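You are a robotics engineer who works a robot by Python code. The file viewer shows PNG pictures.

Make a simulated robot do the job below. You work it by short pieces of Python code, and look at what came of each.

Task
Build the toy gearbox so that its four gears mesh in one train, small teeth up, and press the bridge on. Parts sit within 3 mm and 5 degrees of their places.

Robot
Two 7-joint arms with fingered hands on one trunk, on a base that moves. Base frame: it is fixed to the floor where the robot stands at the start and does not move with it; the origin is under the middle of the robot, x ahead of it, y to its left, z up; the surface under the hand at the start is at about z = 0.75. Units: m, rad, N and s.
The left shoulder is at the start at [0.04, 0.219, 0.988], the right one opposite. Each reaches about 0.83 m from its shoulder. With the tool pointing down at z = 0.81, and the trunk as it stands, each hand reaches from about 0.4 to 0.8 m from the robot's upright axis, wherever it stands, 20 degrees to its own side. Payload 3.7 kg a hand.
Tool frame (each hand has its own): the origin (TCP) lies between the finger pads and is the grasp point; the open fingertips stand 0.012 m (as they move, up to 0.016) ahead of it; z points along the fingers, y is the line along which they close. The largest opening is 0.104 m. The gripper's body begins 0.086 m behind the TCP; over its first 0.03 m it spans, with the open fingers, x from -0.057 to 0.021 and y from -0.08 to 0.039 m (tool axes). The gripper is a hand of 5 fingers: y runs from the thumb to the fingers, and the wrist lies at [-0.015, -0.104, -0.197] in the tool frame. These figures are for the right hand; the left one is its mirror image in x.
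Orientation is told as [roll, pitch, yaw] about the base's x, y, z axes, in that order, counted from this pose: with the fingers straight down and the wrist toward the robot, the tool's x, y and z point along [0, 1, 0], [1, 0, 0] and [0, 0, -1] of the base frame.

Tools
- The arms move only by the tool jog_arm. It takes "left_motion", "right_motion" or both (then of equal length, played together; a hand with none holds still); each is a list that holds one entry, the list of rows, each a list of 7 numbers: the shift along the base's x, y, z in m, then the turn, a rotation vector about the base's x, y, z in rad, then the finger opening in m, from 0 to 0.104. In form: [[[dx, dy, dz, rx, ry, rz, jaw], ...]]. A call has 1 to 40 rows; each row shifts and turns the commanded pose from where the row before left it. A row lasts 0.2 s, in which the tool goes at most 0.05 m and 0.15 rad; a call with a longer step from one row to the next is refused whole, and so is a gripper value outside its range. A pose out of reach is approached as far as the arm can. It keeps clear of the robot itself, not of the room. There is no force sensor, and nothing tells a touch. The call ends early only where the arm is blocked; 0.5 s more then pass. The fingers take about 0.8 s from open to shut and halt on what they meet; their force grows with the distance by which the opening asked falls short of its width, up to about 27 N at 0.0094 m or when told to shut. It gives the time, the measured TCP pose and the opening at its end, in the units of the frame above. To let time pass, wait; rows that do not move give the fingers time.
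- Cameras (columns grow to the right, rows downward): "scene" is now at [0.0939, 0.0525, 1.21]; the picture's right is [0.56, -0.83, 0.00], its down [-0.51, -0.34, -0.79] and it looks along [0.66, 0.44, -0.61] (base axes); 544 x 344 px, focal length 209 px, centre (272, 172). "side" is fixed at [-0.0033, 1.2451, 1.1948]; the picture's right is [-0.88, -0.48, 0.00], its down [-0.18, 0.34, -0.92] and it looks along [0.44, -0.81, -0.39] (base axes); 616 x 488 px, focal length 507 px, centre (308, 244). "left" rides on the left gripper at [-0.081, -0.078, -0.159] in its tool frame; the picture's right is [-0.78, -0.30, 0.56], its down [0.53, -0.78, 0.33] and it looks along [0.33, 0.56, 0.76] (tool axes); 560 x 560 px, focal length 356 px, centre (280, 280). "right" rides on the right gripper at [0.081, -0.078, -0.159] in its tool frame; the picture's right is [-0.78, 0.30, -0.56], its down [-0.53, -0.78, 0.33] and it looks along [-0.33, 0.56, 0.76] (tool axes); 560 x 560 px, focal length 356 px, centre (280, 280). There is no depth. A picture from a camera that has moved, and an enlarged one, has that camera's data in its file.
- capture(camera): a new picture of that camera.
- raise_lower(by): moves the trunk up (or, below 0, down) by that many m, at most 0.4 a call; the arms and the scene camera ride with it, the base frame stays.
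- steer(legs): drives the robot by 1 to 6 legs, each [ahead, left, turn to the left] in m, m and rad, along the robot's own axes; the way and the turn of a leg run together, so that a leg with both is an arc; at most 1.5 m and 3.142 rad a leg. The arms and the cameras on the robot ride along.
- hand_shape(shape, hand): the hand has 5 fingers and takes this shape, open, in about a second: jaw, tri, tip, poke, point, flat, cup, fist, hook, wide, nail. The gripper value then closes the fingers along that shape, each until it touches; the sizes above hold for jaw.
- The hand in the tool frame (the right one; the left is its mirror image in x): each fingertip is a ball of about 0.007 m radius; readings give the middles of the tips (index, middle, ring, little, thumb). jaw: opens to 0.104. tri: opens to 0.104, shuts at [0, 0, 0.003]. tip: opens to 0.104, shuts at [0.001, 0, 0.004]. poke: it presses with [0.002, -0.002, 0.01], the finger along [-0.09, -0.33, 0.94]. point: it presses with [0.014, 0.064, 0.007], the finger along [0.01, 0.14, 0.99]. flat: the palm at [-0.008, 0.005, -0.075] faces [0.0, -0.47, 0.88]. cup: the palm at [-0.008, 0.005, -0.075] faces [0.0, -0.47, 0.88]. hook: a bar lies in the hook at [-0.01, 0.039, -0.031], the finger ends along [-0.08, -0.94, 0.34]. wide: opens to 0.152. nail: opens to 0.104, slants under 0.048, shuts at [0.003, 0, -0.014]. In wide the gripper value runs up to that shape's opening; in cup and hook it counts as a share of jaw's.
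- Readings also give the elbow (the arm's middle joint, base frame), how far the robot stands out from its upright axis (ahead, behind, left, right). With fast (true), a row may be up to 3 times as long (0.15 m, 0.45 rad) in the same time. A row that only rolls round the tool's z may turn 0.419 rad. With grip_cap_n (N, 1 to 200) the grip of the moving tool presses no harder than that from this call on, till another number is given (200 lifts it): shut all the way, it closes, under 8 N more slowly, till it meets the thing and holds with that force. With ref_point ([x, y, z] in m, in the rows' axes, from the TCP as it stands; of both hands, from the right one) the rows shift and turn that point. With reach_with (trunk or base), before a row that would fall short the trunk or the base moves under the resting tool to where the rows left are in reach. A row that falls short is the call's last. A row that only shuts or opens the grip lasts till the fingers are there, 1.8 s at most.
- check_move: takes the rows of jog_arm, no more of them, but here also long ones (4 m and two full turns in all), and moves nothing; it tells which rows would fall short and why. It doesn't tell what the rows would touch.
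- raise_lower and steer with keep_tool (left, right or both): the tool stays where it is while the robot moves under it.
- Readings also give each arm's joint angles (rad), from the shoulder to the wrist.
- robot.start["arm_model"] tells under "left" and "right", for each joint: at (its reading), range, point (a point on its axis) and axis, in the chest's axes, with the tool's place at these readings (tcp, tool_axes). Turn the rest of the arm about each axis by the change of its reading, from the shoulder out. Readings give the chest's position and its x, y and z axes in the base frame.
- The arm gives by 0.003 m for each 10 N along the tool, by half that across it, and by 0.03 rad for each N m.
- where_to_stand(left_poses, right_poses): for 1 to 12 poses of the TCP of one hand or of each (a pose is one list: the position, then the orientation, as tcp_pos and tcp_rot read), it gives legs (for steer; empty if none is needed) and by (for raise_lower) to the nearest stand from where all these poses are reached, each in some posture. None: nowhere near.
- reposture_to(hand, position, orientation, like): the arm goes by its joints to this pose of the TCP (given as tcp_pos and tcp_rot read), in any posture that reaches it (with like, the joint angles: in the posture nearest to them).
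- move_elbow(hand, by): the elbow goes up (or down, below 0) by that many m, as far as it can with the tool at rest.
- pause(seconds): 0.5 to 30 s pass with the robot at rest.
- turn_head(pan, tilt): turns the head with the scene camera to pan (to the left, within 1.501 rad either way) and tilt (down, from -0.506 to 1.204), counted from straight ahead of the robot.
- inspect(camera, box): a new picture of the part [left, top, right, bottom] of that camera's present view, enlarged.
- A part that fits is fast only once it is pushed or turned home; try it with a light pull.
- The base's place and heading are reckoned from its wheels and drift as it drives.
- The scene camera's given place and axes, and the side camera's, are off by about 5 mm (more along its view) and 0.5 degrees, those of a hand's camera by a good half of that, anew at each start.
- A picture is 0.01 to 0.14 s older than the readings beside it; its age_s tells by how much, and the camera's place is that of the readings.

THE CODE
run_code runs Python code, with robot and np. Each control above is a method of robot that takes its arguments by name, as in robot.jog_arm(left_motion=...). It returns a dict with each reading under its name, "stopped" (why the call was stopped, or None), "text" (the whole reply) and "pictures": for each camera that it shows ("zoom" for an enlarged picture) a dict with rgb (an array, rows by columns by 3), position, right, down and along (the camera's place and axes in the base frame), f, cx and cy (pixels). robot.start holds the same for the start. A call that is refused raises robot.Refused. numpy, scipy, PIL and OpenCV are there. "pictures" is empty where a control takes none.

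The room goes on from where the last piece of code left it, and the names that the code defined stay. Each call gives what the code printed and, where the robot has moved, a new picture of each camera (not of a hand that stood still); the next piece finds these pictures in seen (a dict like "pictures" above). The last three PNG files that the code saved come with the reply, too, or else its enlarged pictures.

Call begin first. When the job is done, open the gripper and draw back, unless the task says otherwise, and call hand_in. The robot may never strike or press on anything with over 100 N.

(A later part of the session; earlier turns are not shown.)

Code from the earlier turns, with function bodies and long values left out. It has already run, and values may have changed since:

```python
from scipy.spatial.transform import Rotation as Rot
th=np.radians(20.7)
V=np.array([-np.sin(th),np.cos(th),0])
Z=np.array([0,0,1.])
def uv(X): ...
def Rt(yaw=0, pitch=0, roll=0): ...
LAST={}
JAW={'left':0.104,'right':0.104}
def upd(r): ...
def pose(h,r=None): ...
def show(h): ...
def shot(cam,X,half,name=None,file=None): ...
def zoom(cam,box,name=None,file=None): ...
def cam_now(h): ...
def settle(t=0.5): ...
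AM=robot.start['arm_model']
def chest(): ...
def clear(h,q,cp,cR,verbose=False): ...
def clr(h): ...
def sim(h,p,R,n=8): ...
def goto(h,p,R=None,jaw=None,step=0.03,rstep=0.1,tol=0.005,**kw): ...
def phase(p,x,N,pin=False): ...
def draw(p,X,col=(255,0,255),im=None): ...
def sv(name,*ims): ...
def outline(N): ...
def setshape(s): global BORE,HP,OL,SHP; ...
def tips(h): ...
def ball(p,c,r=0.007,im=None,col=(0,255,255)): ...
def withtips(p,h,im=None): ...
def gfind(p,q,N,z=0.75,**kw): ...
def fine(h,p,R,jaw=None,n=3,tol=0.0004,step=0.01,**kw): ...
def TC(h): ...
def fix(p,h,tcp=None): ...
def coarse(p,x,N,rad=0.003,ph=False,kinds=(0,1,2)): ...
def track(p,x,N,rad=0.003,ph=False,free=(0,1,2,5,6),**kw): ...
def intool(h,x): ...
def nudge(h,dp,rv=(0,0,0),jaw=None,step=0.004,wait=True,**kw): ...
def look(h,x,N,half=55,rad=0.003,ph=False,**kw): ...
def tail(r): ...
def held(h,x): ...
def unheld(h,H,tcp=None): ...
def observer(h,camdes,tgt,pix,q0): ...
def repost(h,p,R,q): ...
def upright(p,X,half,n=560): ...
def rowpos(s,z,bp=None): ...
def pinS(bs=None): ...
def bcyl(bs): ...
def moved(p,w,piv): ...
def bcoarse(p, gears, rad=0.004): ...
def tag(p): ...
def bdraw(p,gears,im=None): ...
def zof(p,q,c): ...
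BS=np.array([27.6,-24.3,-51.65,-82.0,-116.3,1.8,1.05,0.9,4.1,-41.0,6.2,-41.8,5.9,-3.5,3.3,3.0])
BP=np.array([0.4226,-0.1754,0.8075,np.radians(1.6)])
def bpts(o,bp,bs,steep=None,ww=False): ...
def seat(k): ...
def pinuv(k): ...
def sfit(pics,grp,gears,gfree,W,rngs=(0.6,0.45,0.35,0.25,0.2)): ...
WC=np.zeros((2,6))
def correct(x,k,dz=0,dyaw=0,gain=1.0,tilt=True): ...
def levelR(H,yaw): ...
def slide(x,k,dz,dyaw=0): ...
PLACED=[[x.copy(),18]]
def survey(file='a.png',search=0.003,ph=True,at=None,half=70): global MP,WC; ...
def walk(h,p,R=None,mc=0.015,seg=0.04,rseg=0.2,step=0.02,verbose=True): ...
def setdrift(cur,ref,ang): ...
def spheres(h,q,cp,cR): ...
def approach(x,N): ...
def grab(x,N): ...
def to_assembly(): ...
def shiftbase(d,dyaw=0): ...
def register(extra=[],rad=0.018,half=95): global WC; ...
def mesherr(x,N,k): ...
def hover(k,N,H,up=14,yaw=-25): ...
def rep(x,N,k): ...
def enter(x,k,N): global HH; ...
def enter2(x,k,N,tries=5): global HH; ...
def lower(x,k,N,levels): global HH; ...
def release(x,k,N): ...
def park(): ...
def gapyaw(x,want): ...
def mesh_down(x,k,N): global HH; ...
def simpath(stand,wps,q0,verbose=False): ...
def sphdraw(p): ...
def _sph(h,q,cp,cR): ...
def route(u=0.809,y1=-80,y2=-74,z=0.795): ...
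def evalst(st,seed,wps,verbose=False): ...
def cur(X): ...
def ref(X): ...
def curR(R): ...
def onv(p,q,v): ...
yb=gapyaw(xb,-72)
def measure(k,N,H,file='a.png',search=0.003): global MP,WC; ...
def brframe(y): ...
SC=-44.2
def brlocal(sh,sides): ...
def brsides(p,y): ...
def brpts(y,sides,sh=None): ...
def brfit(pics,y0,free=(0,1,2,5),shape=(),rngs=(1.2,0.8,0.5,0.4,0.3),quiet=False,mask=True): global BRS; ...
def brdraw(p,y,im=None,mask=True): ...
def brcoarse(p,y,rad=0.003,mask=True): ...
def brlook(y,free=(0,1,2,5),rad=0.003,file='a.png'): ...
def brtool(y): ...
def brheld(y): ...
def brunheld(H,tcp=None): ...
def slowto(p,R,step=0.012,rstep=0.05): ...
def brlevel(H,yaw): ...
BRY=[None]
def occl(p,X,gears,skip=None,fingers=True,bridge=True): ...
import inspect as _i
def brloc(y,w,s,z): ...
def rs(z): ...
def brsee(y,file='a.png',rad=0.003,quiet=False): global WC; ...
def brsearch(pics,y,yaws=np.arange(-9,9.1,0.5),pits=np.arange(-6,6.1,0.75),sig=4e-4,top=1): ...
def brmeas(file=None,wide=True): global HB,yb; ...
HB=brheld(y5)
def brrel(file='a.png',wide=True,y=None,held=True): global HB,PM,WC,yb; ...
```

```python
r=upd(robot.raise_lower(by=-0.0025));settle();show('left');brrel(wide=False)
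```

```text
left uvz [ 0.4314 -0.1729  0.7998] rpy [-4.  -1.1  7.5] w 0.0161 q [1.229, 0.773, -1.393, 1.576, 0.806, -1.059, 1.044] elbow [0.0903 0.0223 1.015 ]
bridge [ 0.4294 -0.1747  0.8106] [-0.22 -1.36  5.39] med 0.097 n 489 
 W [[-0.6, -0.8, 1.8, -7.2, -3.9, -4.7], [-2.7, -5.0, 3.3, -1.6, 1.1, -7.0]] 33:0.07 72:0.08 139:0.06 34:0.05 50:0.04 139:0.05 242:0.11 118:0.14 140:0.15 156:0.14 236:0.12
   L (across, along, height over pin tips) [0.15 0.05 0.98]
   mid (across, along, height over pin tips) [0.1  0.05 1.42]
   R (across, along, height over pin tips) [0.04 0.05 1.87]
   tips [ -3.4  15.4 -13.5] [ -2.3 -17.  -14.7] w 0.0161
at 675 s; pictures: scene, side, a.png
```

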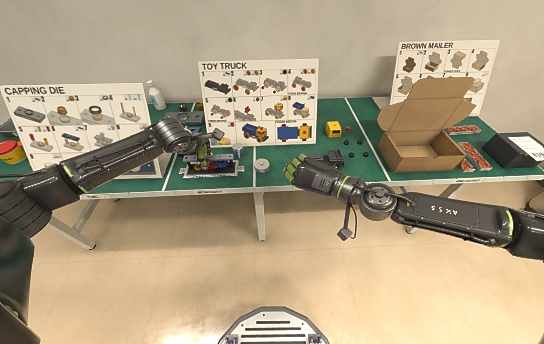

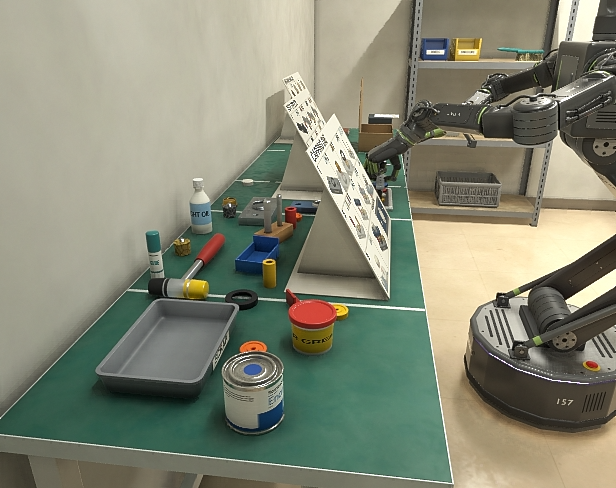

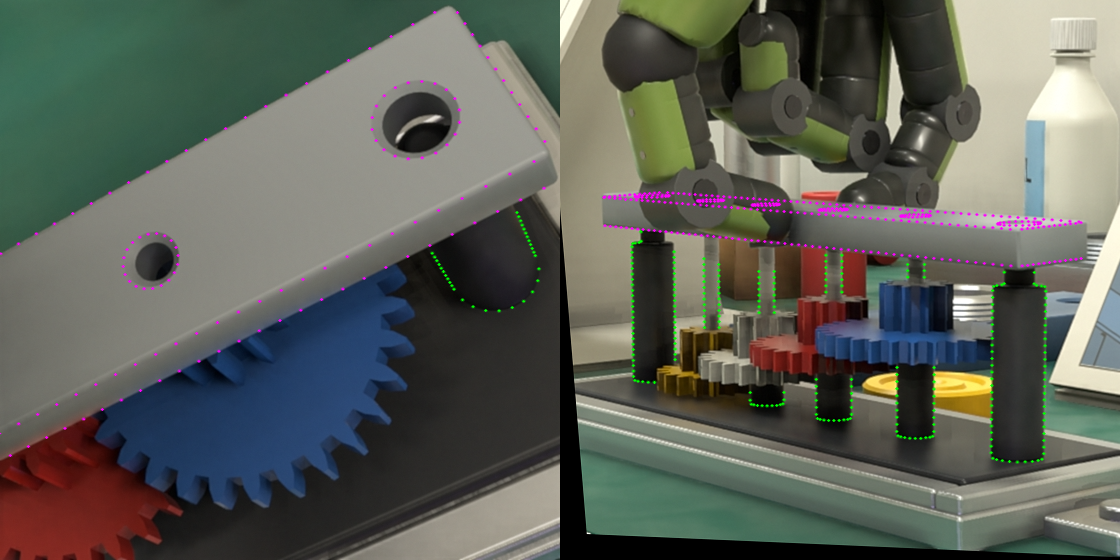

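```python
print(LAST['text'])
r=upd(robot.raise_lower(by=-0.002));settle();show('left');brrel(wide=False)
```

```text
time_s: 674.8
left_tcp_pos: [0.4647, -0.0092, 0.7998]
left_tcp_rot: [-0.069, -0.019, 0.493]
left_grip_width: 0.0161
left_shape: nail
left_fingertips: [[-0.0034, 0.0154, -0.0135], [0.0088, -0.0036, -0.0584], [0.0248, -0.004, -0.0661], [0.0372, -0.0056, -0.07], [-0.0023, -0.017, -0.0147]]
left_joint angles: [1.229, 0.773, -1.393, 1.576, 0.806, -1.059, 1.044]
left_elbow: [0.0766, 0.0528, 1.015]
right_tcp_pos: [0.4754, -0.3067, 0.8755]
right_tcp_rot: [-1.087, -0.378, 2.109]
right_grip_width: 0.0293
right_shape: tip
right_fingertips: [[-0.0014, 0.023, 0.0046], [-0.009, -0.0035, -0.0466], [-0.0245, -0.0067, -0.055], [-0.0361, -0.0081, -0.0619], [0.0006, -0.0229, 0.0031]]
right_joint angles: [1.035, 0.988, -1.52, 2.103, -0.698, -0.255, 0.869]
right_elbow: [0.3821, -0.7983, 0.9974]
trunk travel left (down, up): [-0.33, 0.141]
robot x, y, heading: [0.0009, -0.4487, 0.416]
stands out: [0.656, 0.384, 0.498, 0.537]
chest position: [0.0027, -0.4459, 1.0944]
chest axes: [[0.9152, 0.4031, -0.0004], [-0.4031, 0.9152, -0.0002], [0.0003, 0.0003, 1.0]]
head pan, tilt: [0.0, 0.848]
left uvz [ 0.4314 -0.1738  0.7937] rpy [-3.8 -0.8  7.4] w 0.016 q [1.232, 0.773, -1.398, 1.576, 0.81, -1.059, 1.044] elbow [0.0917 0.0233 1.014 ]
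bridge [ 0.4289 -0.1744  0.8064] [ 0.01 -0.13  5.56] med 0.117 n 494 
 W [[-1.3, 0.2, 3.1, -5.4, -7.6, -1.7], [-3.3, -4.6, 3.1, -0.5, -1.0, -7.4]] 23:0.04 51:0.07 124:0.06 21:0.04 26:0.10 121:0.05 196:0.12 118:0.14 142:0.16 155:0.14 154:0.13
   L (across, along, height over pin tips) [-0.52  0.39 -2.79]
   mid (across, along, height over pin tips) [-0.36  0.39 -2.79]
   R (across, along, height over pin tips) [-0.19  0.39 -2.78]
   tips [ -3.4  15.4 -13.5] [ -1.6 -17.3 -15. ] w 0.016
at 676 s; pictures: scene, left, side, a.png
```

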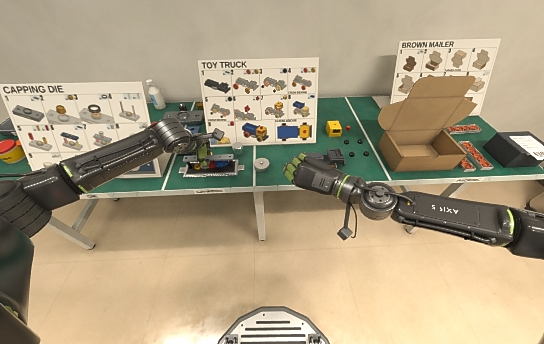

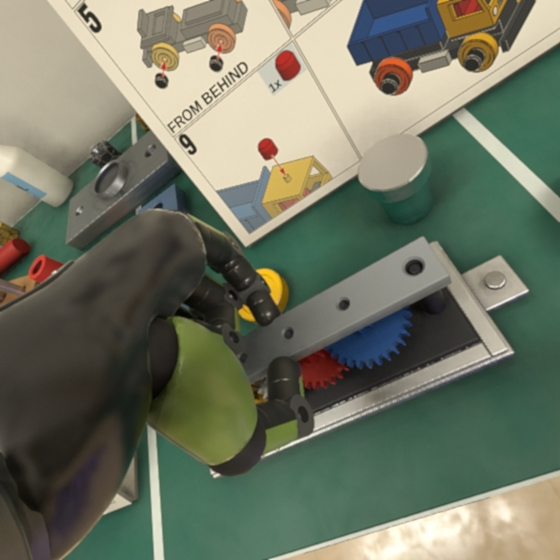

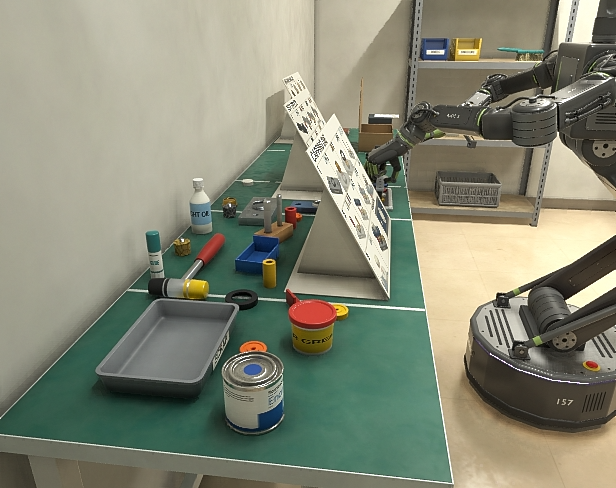

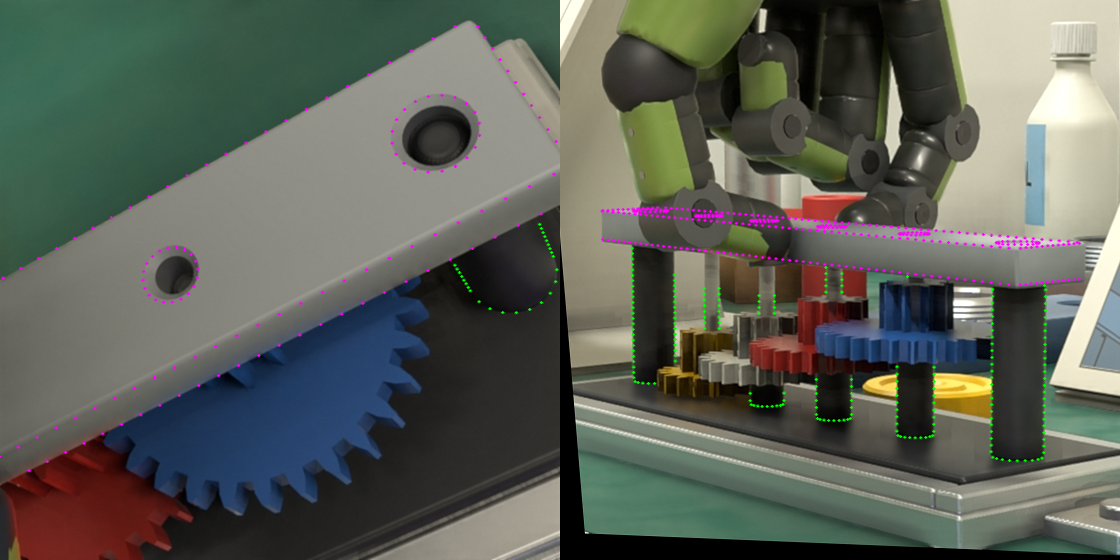

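```python
r=upd(robot.raise_lower(by=-0.0025));settle();show('left');brrel(wide=False)
```

```text
left uvz [ 0.4313 -0.1739  0.7934] rpy [-3.9 -1.1  7.5] w 0.0159 q [1.229, 0.773, -1.396, 1.576, 0.806, -1.056, 1.045] elbow [0.0917 0.0233 1.014 ]
bridge [ 0.429  -0.1744  0.8062] [-0.03  0.14  5.53] med 0.110 n 489 
 W [[-1.2, 0.3, 3.1, -8.9, -1.4, -3.2], [-3.4, -3.5, 2.8, -2.9, 2.7, -4.7]] 23:0.06 49:0.06 124:0.07 20:0.04 26:0.05 122:0.04 197:0.11 118:0.15 142:0.13 155:0.14 151:0.12
   L (across, along, height over pin tips) [-0.39  0.39 -2.97]
   mid (across, along, height over pin tips) [-0.26  0.39 -2.95]
   R (across, along, height over pin tips) [-0.13  0.39 -2.94]
   tips [ -3.4  15.4 -13.5] [ -1.6 -17.3 -15. ] w 0.0159
at 677 s; pictures: scene, side, a.png
```

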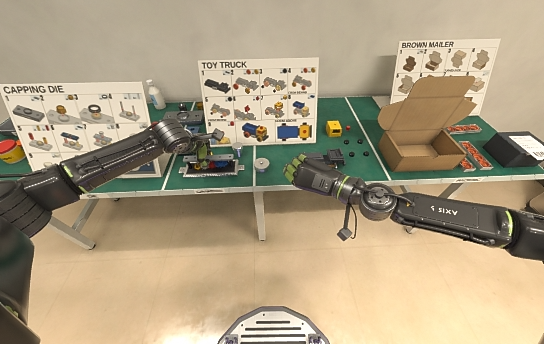

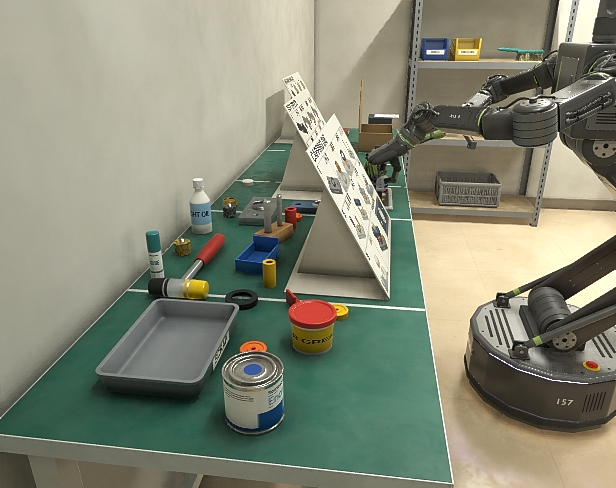

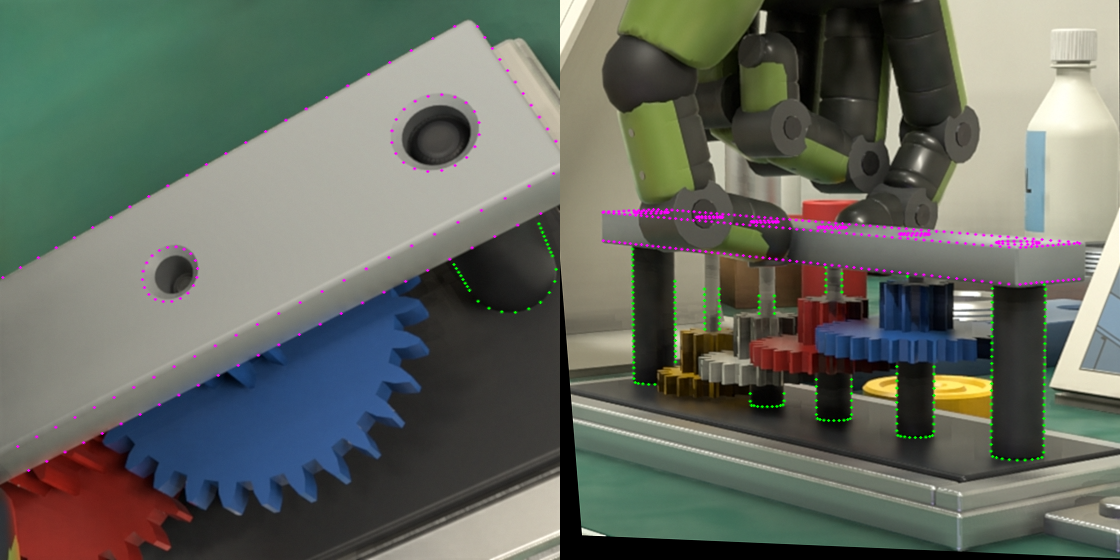

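```python
r=upd(robot.raise_lower(by=0.0015));settle()
nudge('left',[0,0,0],jaw=0.028);settle();print(LAST['left_fingertips'],LAST['left_grip_width']);show('left')
y_rel=yb.copy();brrel('b.png',wide=False,y=y_rel,held=False)
```

```text
[[-0.0022, 0.0207, -0.0129], [0.0085, -0.0038, -0.0468], [0.025, -0.0069, -0.0549], [0.0357, -0.0084, -0.0617], [-0.0025, -0.0217, -0.0145]] 0.0276
left uvz [ 0.4322 -0.1735  0.7938] rpy [-3.9 -1.   7.3] w 0.0276 q [1.229, 0.773, -1.396, 1.578, 0.805, -1.058, 1.047] elbow [0.0917 0.0233 1.014 ]
bridge [ 0.4289 -0.1744  0.8063] [-0.02  0.46  5.61] med 0.113 n 497 
 W [[-0.7, -1.0, 1.7, -7.5, -3.4, -0.9], [-2.7, -4.9, 3.1, -3.3, 2.5, -8.8]] 26:0.08 45:0.07 123:0.06 26:0.03 27:0.06 123:0.05 204:0.11 118:0.14 142:0.17 157:0.15 237:0.12
   L (across, along, height over pin tips) [-0.59  0.37 -2.84]
   mid (across, along, height over pin tips) [-0.36  0.37 -2.88]
   R (across, along, height over pin tips) [-0.13  0.38 -2.91]
   tips [ -2.2  20.7 -12.9] [ -2.5 -21.7 -14.5] w 0.0276
at 681 s; pictures: scene, left, side, b.png
```

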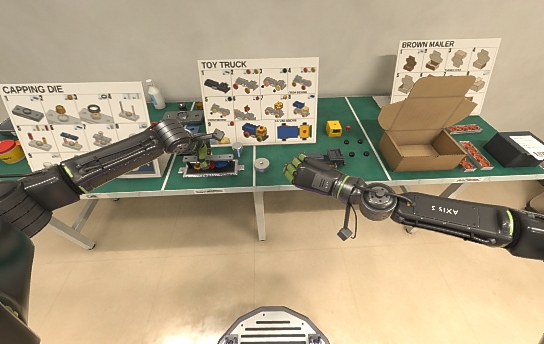

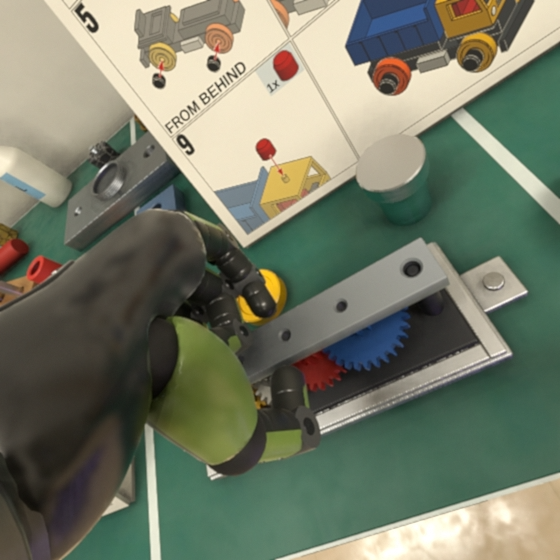

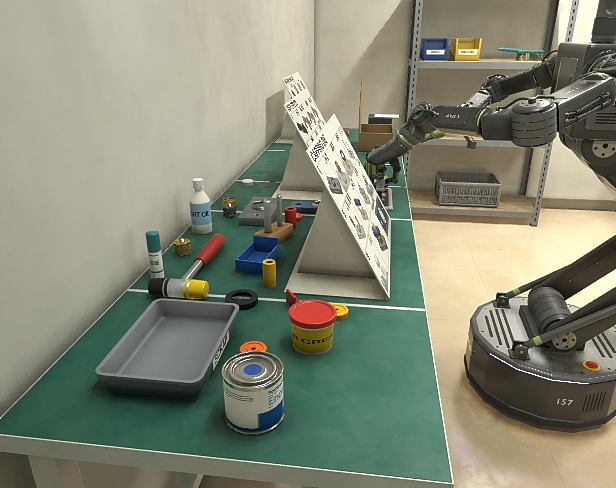

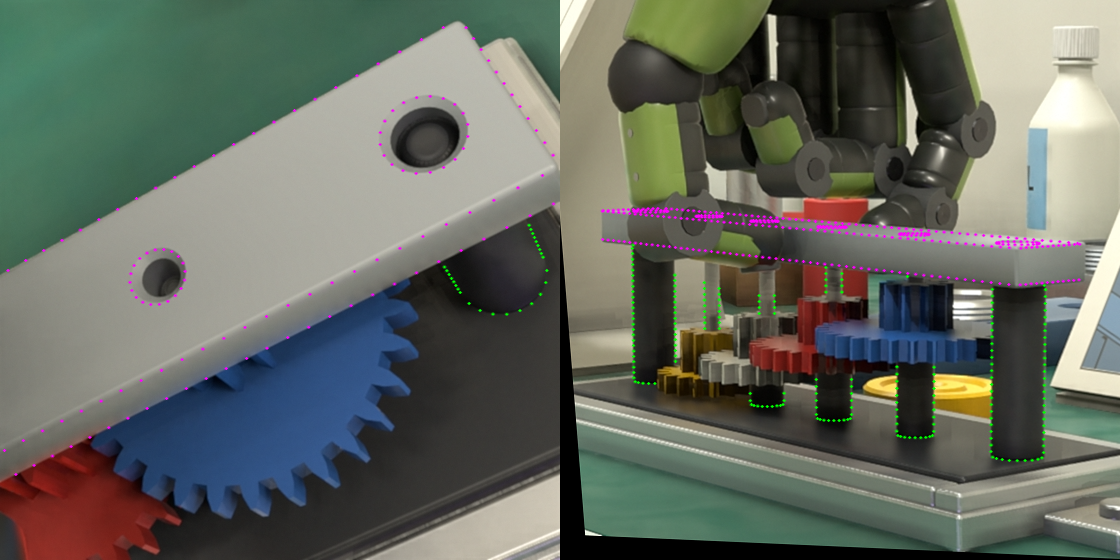

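```python
nudge('left',[0,0,0],jaw=0.035)
nudge('left',Z*0.06,step=0.006);show('left');show('right')
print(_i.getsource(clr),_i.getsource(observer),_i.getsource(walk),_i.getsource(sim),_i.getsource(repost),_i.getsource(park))
print(clr('right'),uv(cam_now('right')['position']))
z=zoom('scene',[150,110,400,268]);sv('a.png',z['rgb'])
```

```text
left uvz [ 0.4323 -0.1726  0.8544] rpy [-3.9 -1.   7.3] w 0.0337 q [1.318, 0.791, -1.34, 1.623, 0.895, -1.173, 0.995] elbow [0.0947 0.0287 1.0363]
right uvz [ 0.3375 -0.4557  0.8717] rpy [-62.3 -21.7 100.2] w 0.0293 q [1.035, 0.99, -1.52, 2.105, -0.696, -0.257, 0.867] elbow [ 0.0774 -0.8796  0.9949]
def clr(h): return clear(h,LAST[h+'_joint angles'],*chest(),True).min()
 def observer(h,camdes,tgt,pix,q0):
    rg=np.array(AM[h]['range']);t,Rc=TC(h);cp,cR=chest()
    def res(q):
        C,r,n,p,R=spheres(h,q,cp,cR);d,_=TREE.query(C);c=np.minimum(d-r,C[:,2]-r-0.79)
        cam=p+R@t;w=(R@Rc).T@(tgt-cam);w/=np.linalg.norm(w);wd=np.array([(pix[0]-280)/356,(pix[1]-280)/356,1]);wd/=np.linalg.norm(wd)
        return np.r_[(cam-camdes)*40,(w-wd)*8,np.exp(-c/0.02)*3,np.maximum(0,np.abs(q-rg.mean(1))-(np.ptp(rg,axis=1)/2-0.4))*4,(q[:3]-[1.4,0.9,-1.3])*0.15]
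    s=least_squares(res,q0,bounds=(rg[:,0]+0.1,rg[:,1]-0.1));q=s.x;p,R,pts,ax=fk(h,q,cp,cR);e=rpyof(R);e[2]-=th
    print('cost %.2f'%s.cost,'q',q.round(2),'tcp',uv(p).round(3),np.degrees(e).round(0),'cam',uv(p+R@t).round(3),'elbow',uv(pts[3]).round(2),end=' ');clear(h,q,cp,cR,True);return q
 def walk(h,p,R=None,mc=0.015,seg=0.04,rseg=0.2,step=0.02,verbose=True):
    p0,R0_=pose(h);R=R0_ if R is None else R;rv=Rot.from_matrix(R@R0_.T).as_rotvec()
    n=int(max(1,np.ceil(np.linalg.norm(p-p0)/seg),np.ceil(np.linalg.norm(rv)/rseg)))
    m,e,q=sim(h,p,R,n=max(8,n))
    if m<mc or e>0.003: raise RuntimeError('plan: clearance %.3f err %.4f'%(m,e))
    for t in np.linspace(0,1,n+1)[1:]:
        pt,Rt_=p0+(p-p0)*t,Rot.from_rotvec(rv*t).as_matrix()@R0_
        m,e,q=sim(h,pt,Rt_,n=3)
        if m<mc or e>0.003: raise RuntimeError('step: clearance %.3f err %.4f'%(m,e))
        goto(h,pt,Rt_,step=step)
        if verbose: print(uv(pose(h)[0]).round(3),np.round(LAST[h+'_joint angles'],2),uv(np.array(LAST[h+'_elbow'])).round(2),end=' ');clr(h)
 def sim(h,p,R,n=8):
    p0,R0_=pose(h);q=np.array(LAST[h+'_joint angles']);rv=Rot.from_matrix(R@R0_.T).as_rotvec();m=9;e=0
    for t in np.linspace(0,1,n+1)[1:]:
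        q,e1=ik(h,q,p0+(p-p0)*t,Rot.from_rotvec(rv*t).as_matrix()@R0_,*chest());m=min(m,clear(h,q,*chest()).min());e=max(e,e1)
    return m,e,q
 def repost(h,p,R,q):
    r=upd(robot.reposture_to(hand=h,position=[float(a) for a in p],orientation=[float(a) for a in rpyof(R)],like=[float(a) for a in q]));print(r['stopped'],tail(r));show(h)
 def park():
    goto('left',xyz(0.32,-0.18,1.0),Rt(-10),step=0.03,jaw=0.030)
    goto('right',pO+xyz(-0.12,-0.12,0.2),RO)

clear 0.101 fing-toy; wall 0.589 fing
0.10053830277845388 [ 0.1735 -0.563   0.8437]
at 685 s; pictures: scene, left, side, a.png
```

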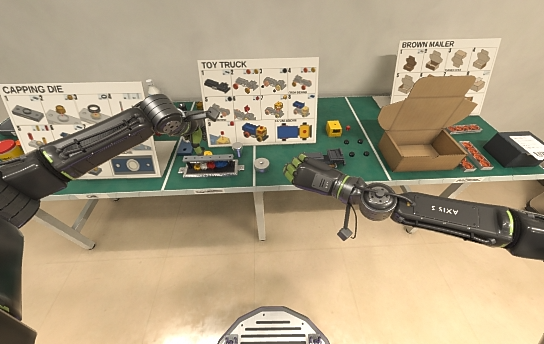

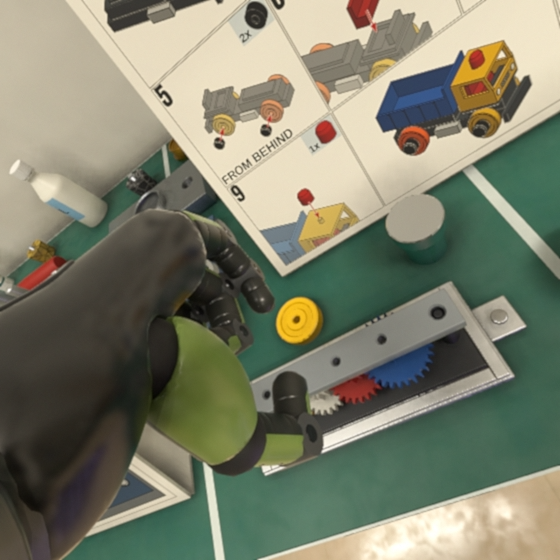

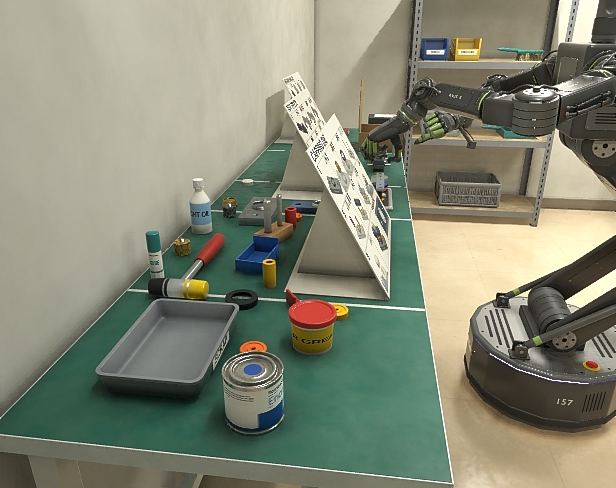

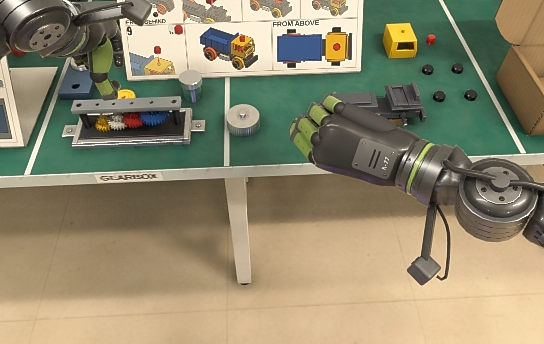

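```python
def lowest(h,q=None):
    C,r,n,p,R=spheres(h,np.array(LAST[h+'_joint angles'] if q is None else q),*chest());UV=np.array([uv(c) for c in C]);m=UV[:,0]+r>0.32
    if not m.any(): return None
    i=np.argmin(np.where(m,C[:,2]-r,9));return (C[i,2]-r[i]).round(3),n[i],UV[i].round(3)
print(lowest('right'))
pr,Rr=pose('right');m,e,q=sim('right',pr-Z*0.038,Rr);print(m,e,lowest('right',q))
if lowest('right',q)[0]>0.775:
    goto('right',pr-Z*0.038,Rr,step=0.008);settle();print(uv(cam_now('right')['position']),lowest('right'))
    def gaps(file='a.png'):
        ims=[]
        for s in(BS[0],BS[4]):
            p=moved(tag(shot('right',rowpos(s,-4),24)),WC[1],rowpos(-40,-15));ims.append(upright(p,rowpos(s,-4),0.02)['rgb'])
        sv(file,*ims)
    gaps()
```

```text
None
0.08418185590662984 0.00019299236316588312 None
Traceback (most recent call last):
  File "code123", line 7, in <module>
    if lowest('right',q)[0]>0.775:
       ~~~~~~~~~~~~~~~~~^^^
TypeError: 'NoneType' object is not subscriptable
at 685 s; pictures: none, as the robot has not moved
```

```python
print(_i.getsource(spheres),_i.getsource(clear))
C,r,n,p,R=spheres('right',np.array(LAST['right_joint angles']),*chest());print(p,pose('right')[0]);print(C[-6:],r[-6:],n[-6:])
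```

```text
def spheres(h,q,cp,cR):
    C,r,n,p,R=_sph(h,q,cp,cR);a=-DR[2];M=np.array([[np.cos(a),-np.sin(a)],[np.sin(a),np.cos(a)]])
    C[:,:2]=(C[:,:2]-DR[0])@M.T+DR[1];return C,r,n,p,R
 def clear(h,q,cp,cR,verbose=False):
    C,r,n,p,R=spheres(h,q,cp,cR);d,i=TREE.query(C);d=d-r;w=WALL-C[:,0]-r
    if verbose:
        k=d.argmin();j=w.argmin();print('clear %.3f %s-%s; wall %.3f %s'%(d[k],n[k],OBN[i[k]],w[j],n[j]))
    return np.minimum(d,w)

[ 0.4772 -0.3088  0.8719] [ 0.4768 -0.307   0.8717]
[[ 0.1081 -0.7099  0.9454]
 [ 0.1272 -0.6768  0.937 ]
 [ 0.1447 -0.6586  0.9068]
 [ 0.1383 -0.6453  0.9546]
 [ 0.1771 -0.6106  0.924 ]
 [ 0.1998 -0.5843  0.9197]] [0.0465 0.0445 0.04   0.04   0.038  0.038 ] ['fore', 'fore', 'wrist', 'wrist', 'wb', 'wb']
at 685 s; pictures: none, as the robot has not moved
```

```python
def lowest(h,q=None):
    C,r,n,p,R=spheres(h,np.array(LAST[h+'_joint angles'] if q is None else q),*chest());m=C[:,0]+r>0.29
    if not m.any(): return None
    i=np.argmin(np.where(m,C[:,2]-r,9));return (C[i,2]-r[i]).round(3),n[i],C[i].round(3)
print(lowest('right'))
pr,Rr=pose('right');m,e,q=sim('right',pr-Z*0.038,Rr);print(m,e,lowest('right',q))
def gaps(file='a.png',half=0.02):
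    ims=[]
    for s in(BS[0],BS[4]):
        p=moved(tag(shot('right',rowpos(s,-4),24)),WC[1],rowpos(-40,-15));ims.append(upright(p,rowpos(s,-4),half)['rgb'])
    sv(file,*ims)
if lowest('right',q)[0]>0.775:
    goto('right',pr-Z*0.038,Rr,step=0.008);settle();print(uv(cam_now('right')['position']),lowest('right'))
    gaps()
```

```text
(np.float64(0.85), 'fing', array([ 0.296, -0.532,  0.863]))
0.08418185590662984 0.00019299236316588312 (np.float64(0.812), 'fing', array([ 0.296, -0.53 ,  0.825]))
[ 0.1721 -0.5623  0.8073] (np.float64(0.813), 'fing', array([ 0.294, -0.531,  0.826]))
at 686 s; pictures: scene, right, side, a.png
```

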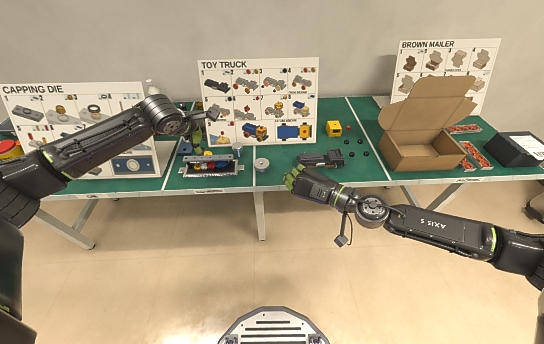

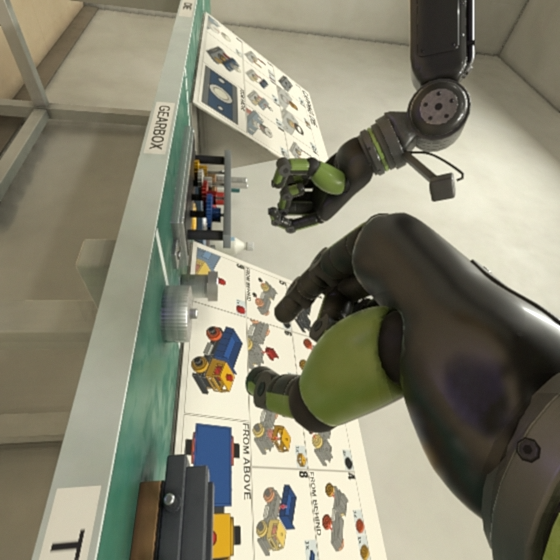

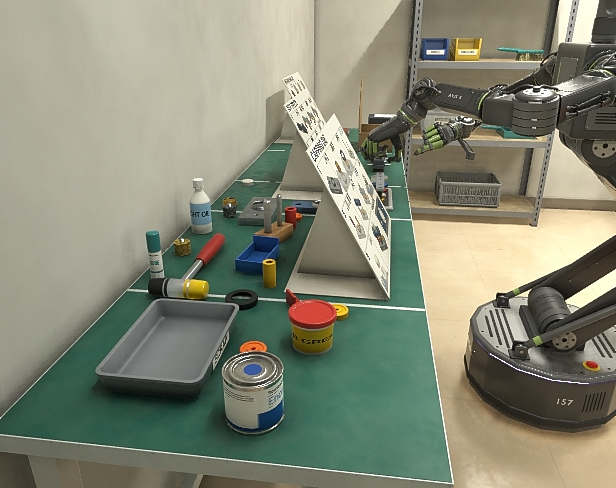

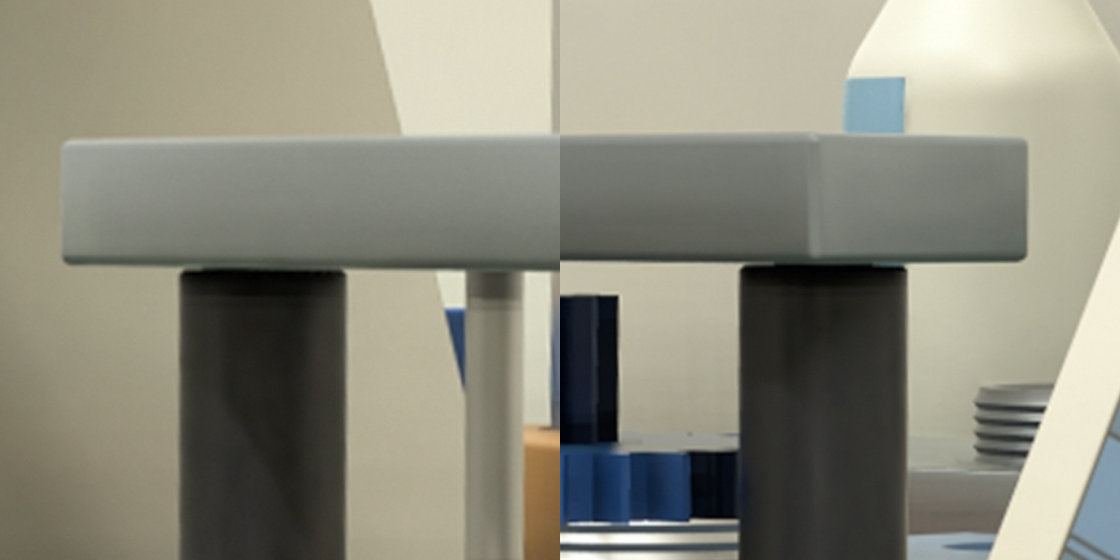

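```python
upd(robot.hand_shape(shape='poke',hand='left'));settle();print(LAST['left_fingertips'],LAST['left_grip_width'])
fT=np.array([0.09,-0.33,0.94]);fT/=np.linalg.norm(fT);tipT=np.array([-0.002,-0.002,0.010])
def pokeR(yaw,frac=1.0):
    R=Rt(yaw);d=R@fT;ax=np.cross(d,-Z);a=np.arcsin(np.linalg.norm(ax));return Rot.from_rotvec(ax/np.linalg.norm(ax)*a*frac).as_matrix()@R
for yaw in(-20,-10,0,10):
    Rp=pokeR(yaw)
    for s in(-105,17):
        for hh in(40,-5):
            m,e,q=sim('left',rowpos(s,hh)-Rp@tipT,Rp,n=10);print(yaw,s,hh,round(m,3),round(e,4),q.round(2))
print(np.array(AM['left']['range']).round(2).tolist())
sv('a.png',cam_now('left')['rgb'],cam_now('right')['rgb'])
```

```text
[[-0.0012, 0.0015, 0.0034], [0.0083, -0.004, -0.0466], [0.0257, -0.0073, -0.0548], [0.0366, -0.0079, -0.0619], [-0.0063, -0.0026, -0.0407]] 0.0001
-20 -105 40 0.108 0.0 [ 1.21  0.88 -1.34  1.73  0.85 -0.65  0.71]
-20 -105 -5 0.107 0.0 [ 1.13  0.85 -1.38  1.68  0.74 -0.57  0.76]
-20 17 40 0.05 0.0001 [ 1.2   1.11 -1.33  1.63  1.35 -0.49  0.17]
-20 17 -5 0.038 0.0002 [ 1.15  1.08 -1.41  1.58  1.32 -0.38  0.17]
-10 -105 40 0.108 0.0 [ 1.19  0.85 -1.33  1.8   0.6  -0.82  1.01]
-10 -105 -5 0.107 0.0 [ 1.11  0.83 -1.35  1.74  0.49 -0.75  1.07]
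-10 17 40 0.052 0.0 [ 1.18  1.11 -1.32  1.73  0.91 -0.58  0.68]
-10 17 -5 0.039 0.0 [ 1.1   1.08 -1.35  1.68  0.79 -0.49  0.76]
0 -105 40 0.108 0.0 [ 1.19  0.8  -1.35  1.83  0.45 -1.02  1.24]
0 -105 -5 0.106 0.0 [ 1.11  0.78 -1.37  1.78  0.34 -0.95  1.29]
0 17 40 0.056 0.0 [ 1.16  1.09 -1.31  1.81  0.64 -0.75  1.03]
0 17 -5 0.042 0.0 [ 1.06  1.06 -1.32  1.76  0.51 -0.67  1.11]
10 -105 40 0.108 0.0 [ 1.21  0.73 -1.37  1.84  0.37 -1.22  1.41]
10 -105 -5 0.107 0.0 [ 1.12  0.71 -1.4   1.79  0.27 -1.16  1.45]
10 17 40 0.061 0.0 [ 1.16  1.04 -1.31  1.85  0.48 -0.95  1.26]
10 17 -5 0.046 0.0 [ 1.07  1.01 -1.33  1.8   0.36 -0.88  1.33]
[[-1.15, 2.97], [-0.4, 2.57], [-2.57, 2.57], [0.03, 2.51], [-2.86, 2.86], [-2.01, 2.01], [-3.0, 3.0]]
at 689 s; pictures: scene, left, side, a.png
```

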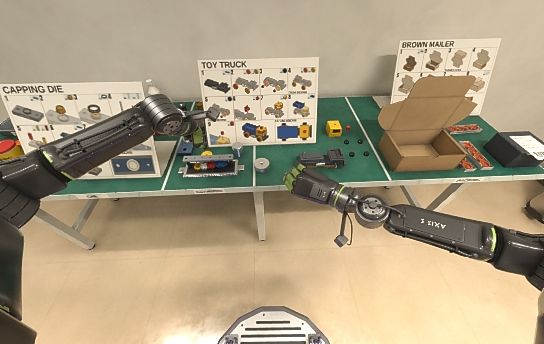

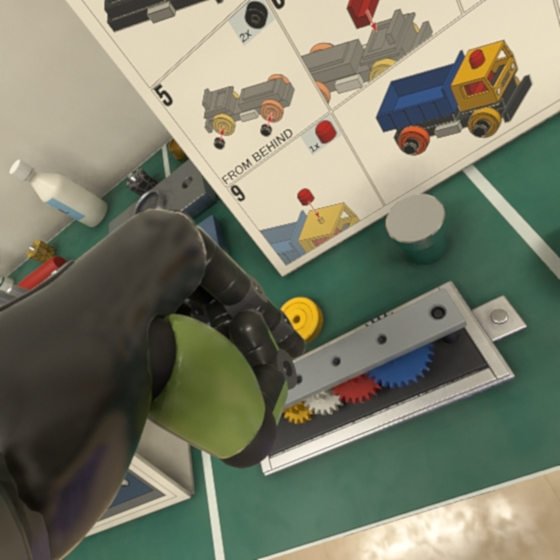

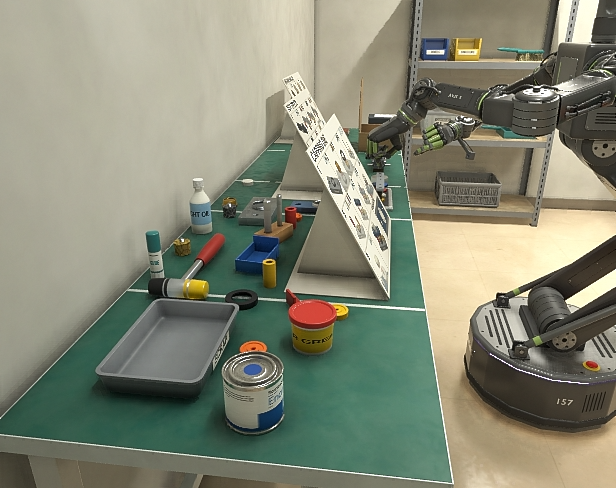

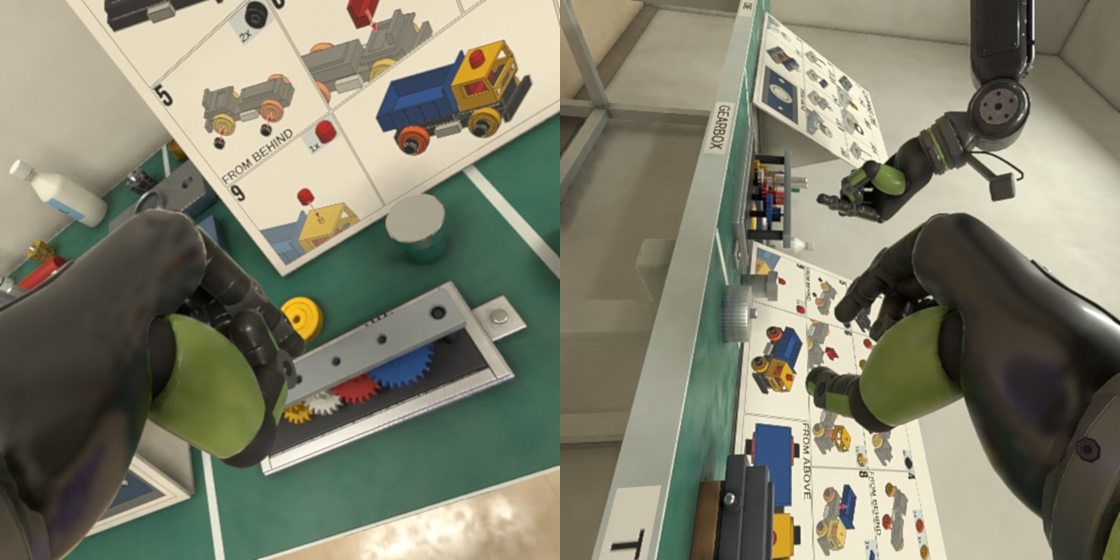

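```python
ballT=np.array(LAST['left_fingertips'][0]);Rp=pokeR(0);print(JAW)
def pk(s,h): return rowpos(s,5.1+7+h)-Rp@ballT
slowto(pk(-44,45),Rp,step=0.012,rstep=0.05)
slowto(pk(-106,30),Rp,step=0.012);slowto(pk(-106,8),Rp,step=0.006);settle();show('left');clr('left')
def presslook(s,file='a.png'):
    piv=rowpos(-40,-15);p=moved(tag(shot('right',rowpos(s,8),38)),WC[1],piv);u1=upright(p,rowpos(s,8),0.035)
    P0,R=pose('left');b=P0+R@np.array(LAST['left_fingertips'][0]);Rr=Rot.from_euler('z',th+BP[3]).as_matrix()
    print('ball (across,along,z)',(Rr.T@(b-rowpos(0,0))*1000).round(1),'tip',np.array(LAST['left_fingertips'][0])*1000)
    sp=BS[4] if s<SC else BS[0];p2=moved(tag(shot('right',rowpos(sp,-4),24)),WC[1],piv)
    sv(file,draw(u1,np.array([b,rowpos(s,5.1)]),(255,0,255)),upright(p2,rowpos(sp,-4),0.012)['rgb'])
presslook(-106)
```

```text
{'left': 0.035, 'right': 0.03}
left uvz [ 0.4329 -0.2375  0.8332] rpy [ -5.3 -19.2   0.7] w 0.0001 q [1.136, 0.773, -1.342, 1.812, 0.393, -1.0, 1.25] elbow [0.0834 0.017  0.9948]
clear 0.117 fing-truck; wall 0.445 fing
ball (across,along,z) [   0.  -108.7   21.4] tip [-1.2  1.5  3.4]
at 694 s; pictures: scene, left, side, a.png
```

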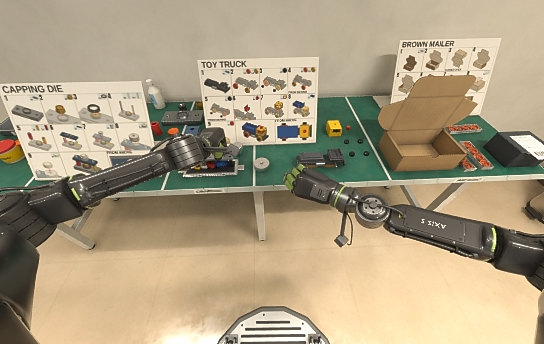

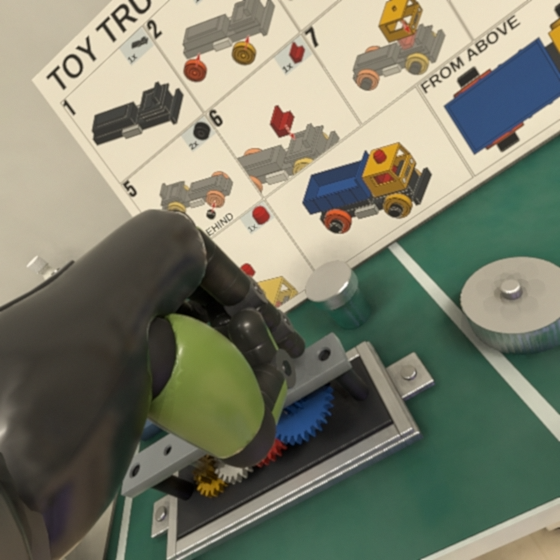

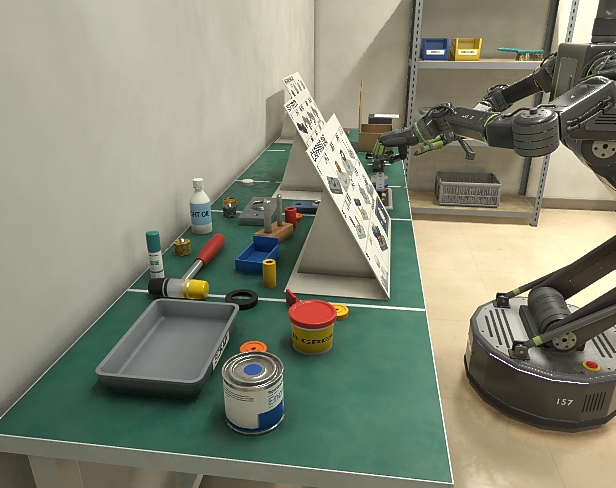

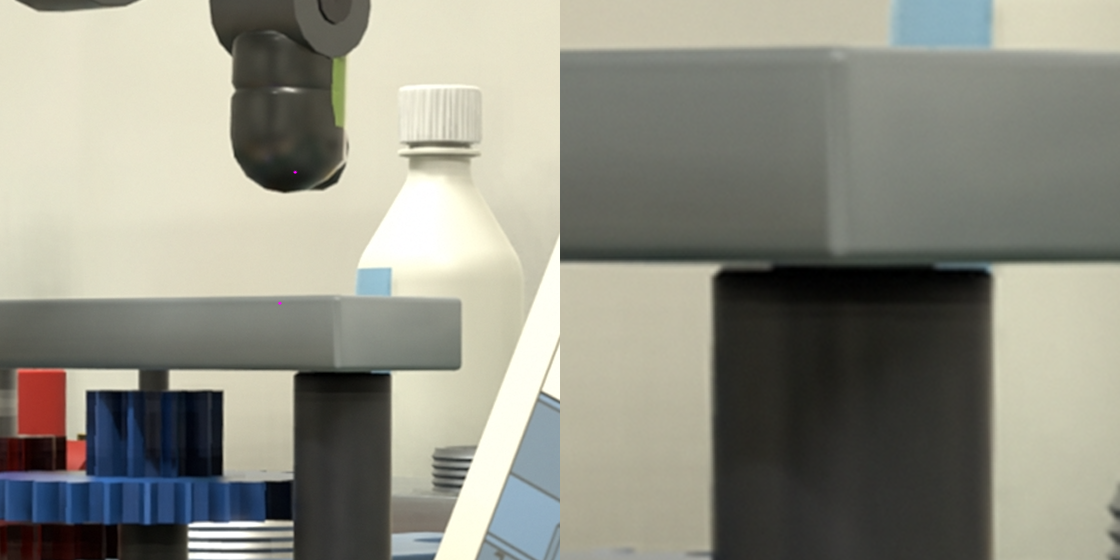

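```python
nudge('left',-Z*0.013+V*0.001,step=0.003);presslook(-106,'c.png');z0=pose('left')[0][2]
nudge('left',-Z*0.003,step=0.0015);presslook(-106,'b.png')
nudge('left',-Z*0.003,step=0.0015);presslook(-106,'a.png');print(z0,pose('left')[0][2])
```

```text
ball (across,along,z) [   0.4 -106.3    7.8] tip [-1.2  1.5  3.4]
ball (across,along,z) [   0.4 -106.3    7.3] tip [-1.2  1.5  3.4]
ball (across,along,z) [  -1.  -107.5    6.3] tip [-2.4 -0.4  3.7]
0.8196 0.8189
at 698 s; pictures: scene, left, side, c.png, b.png, a.png
```

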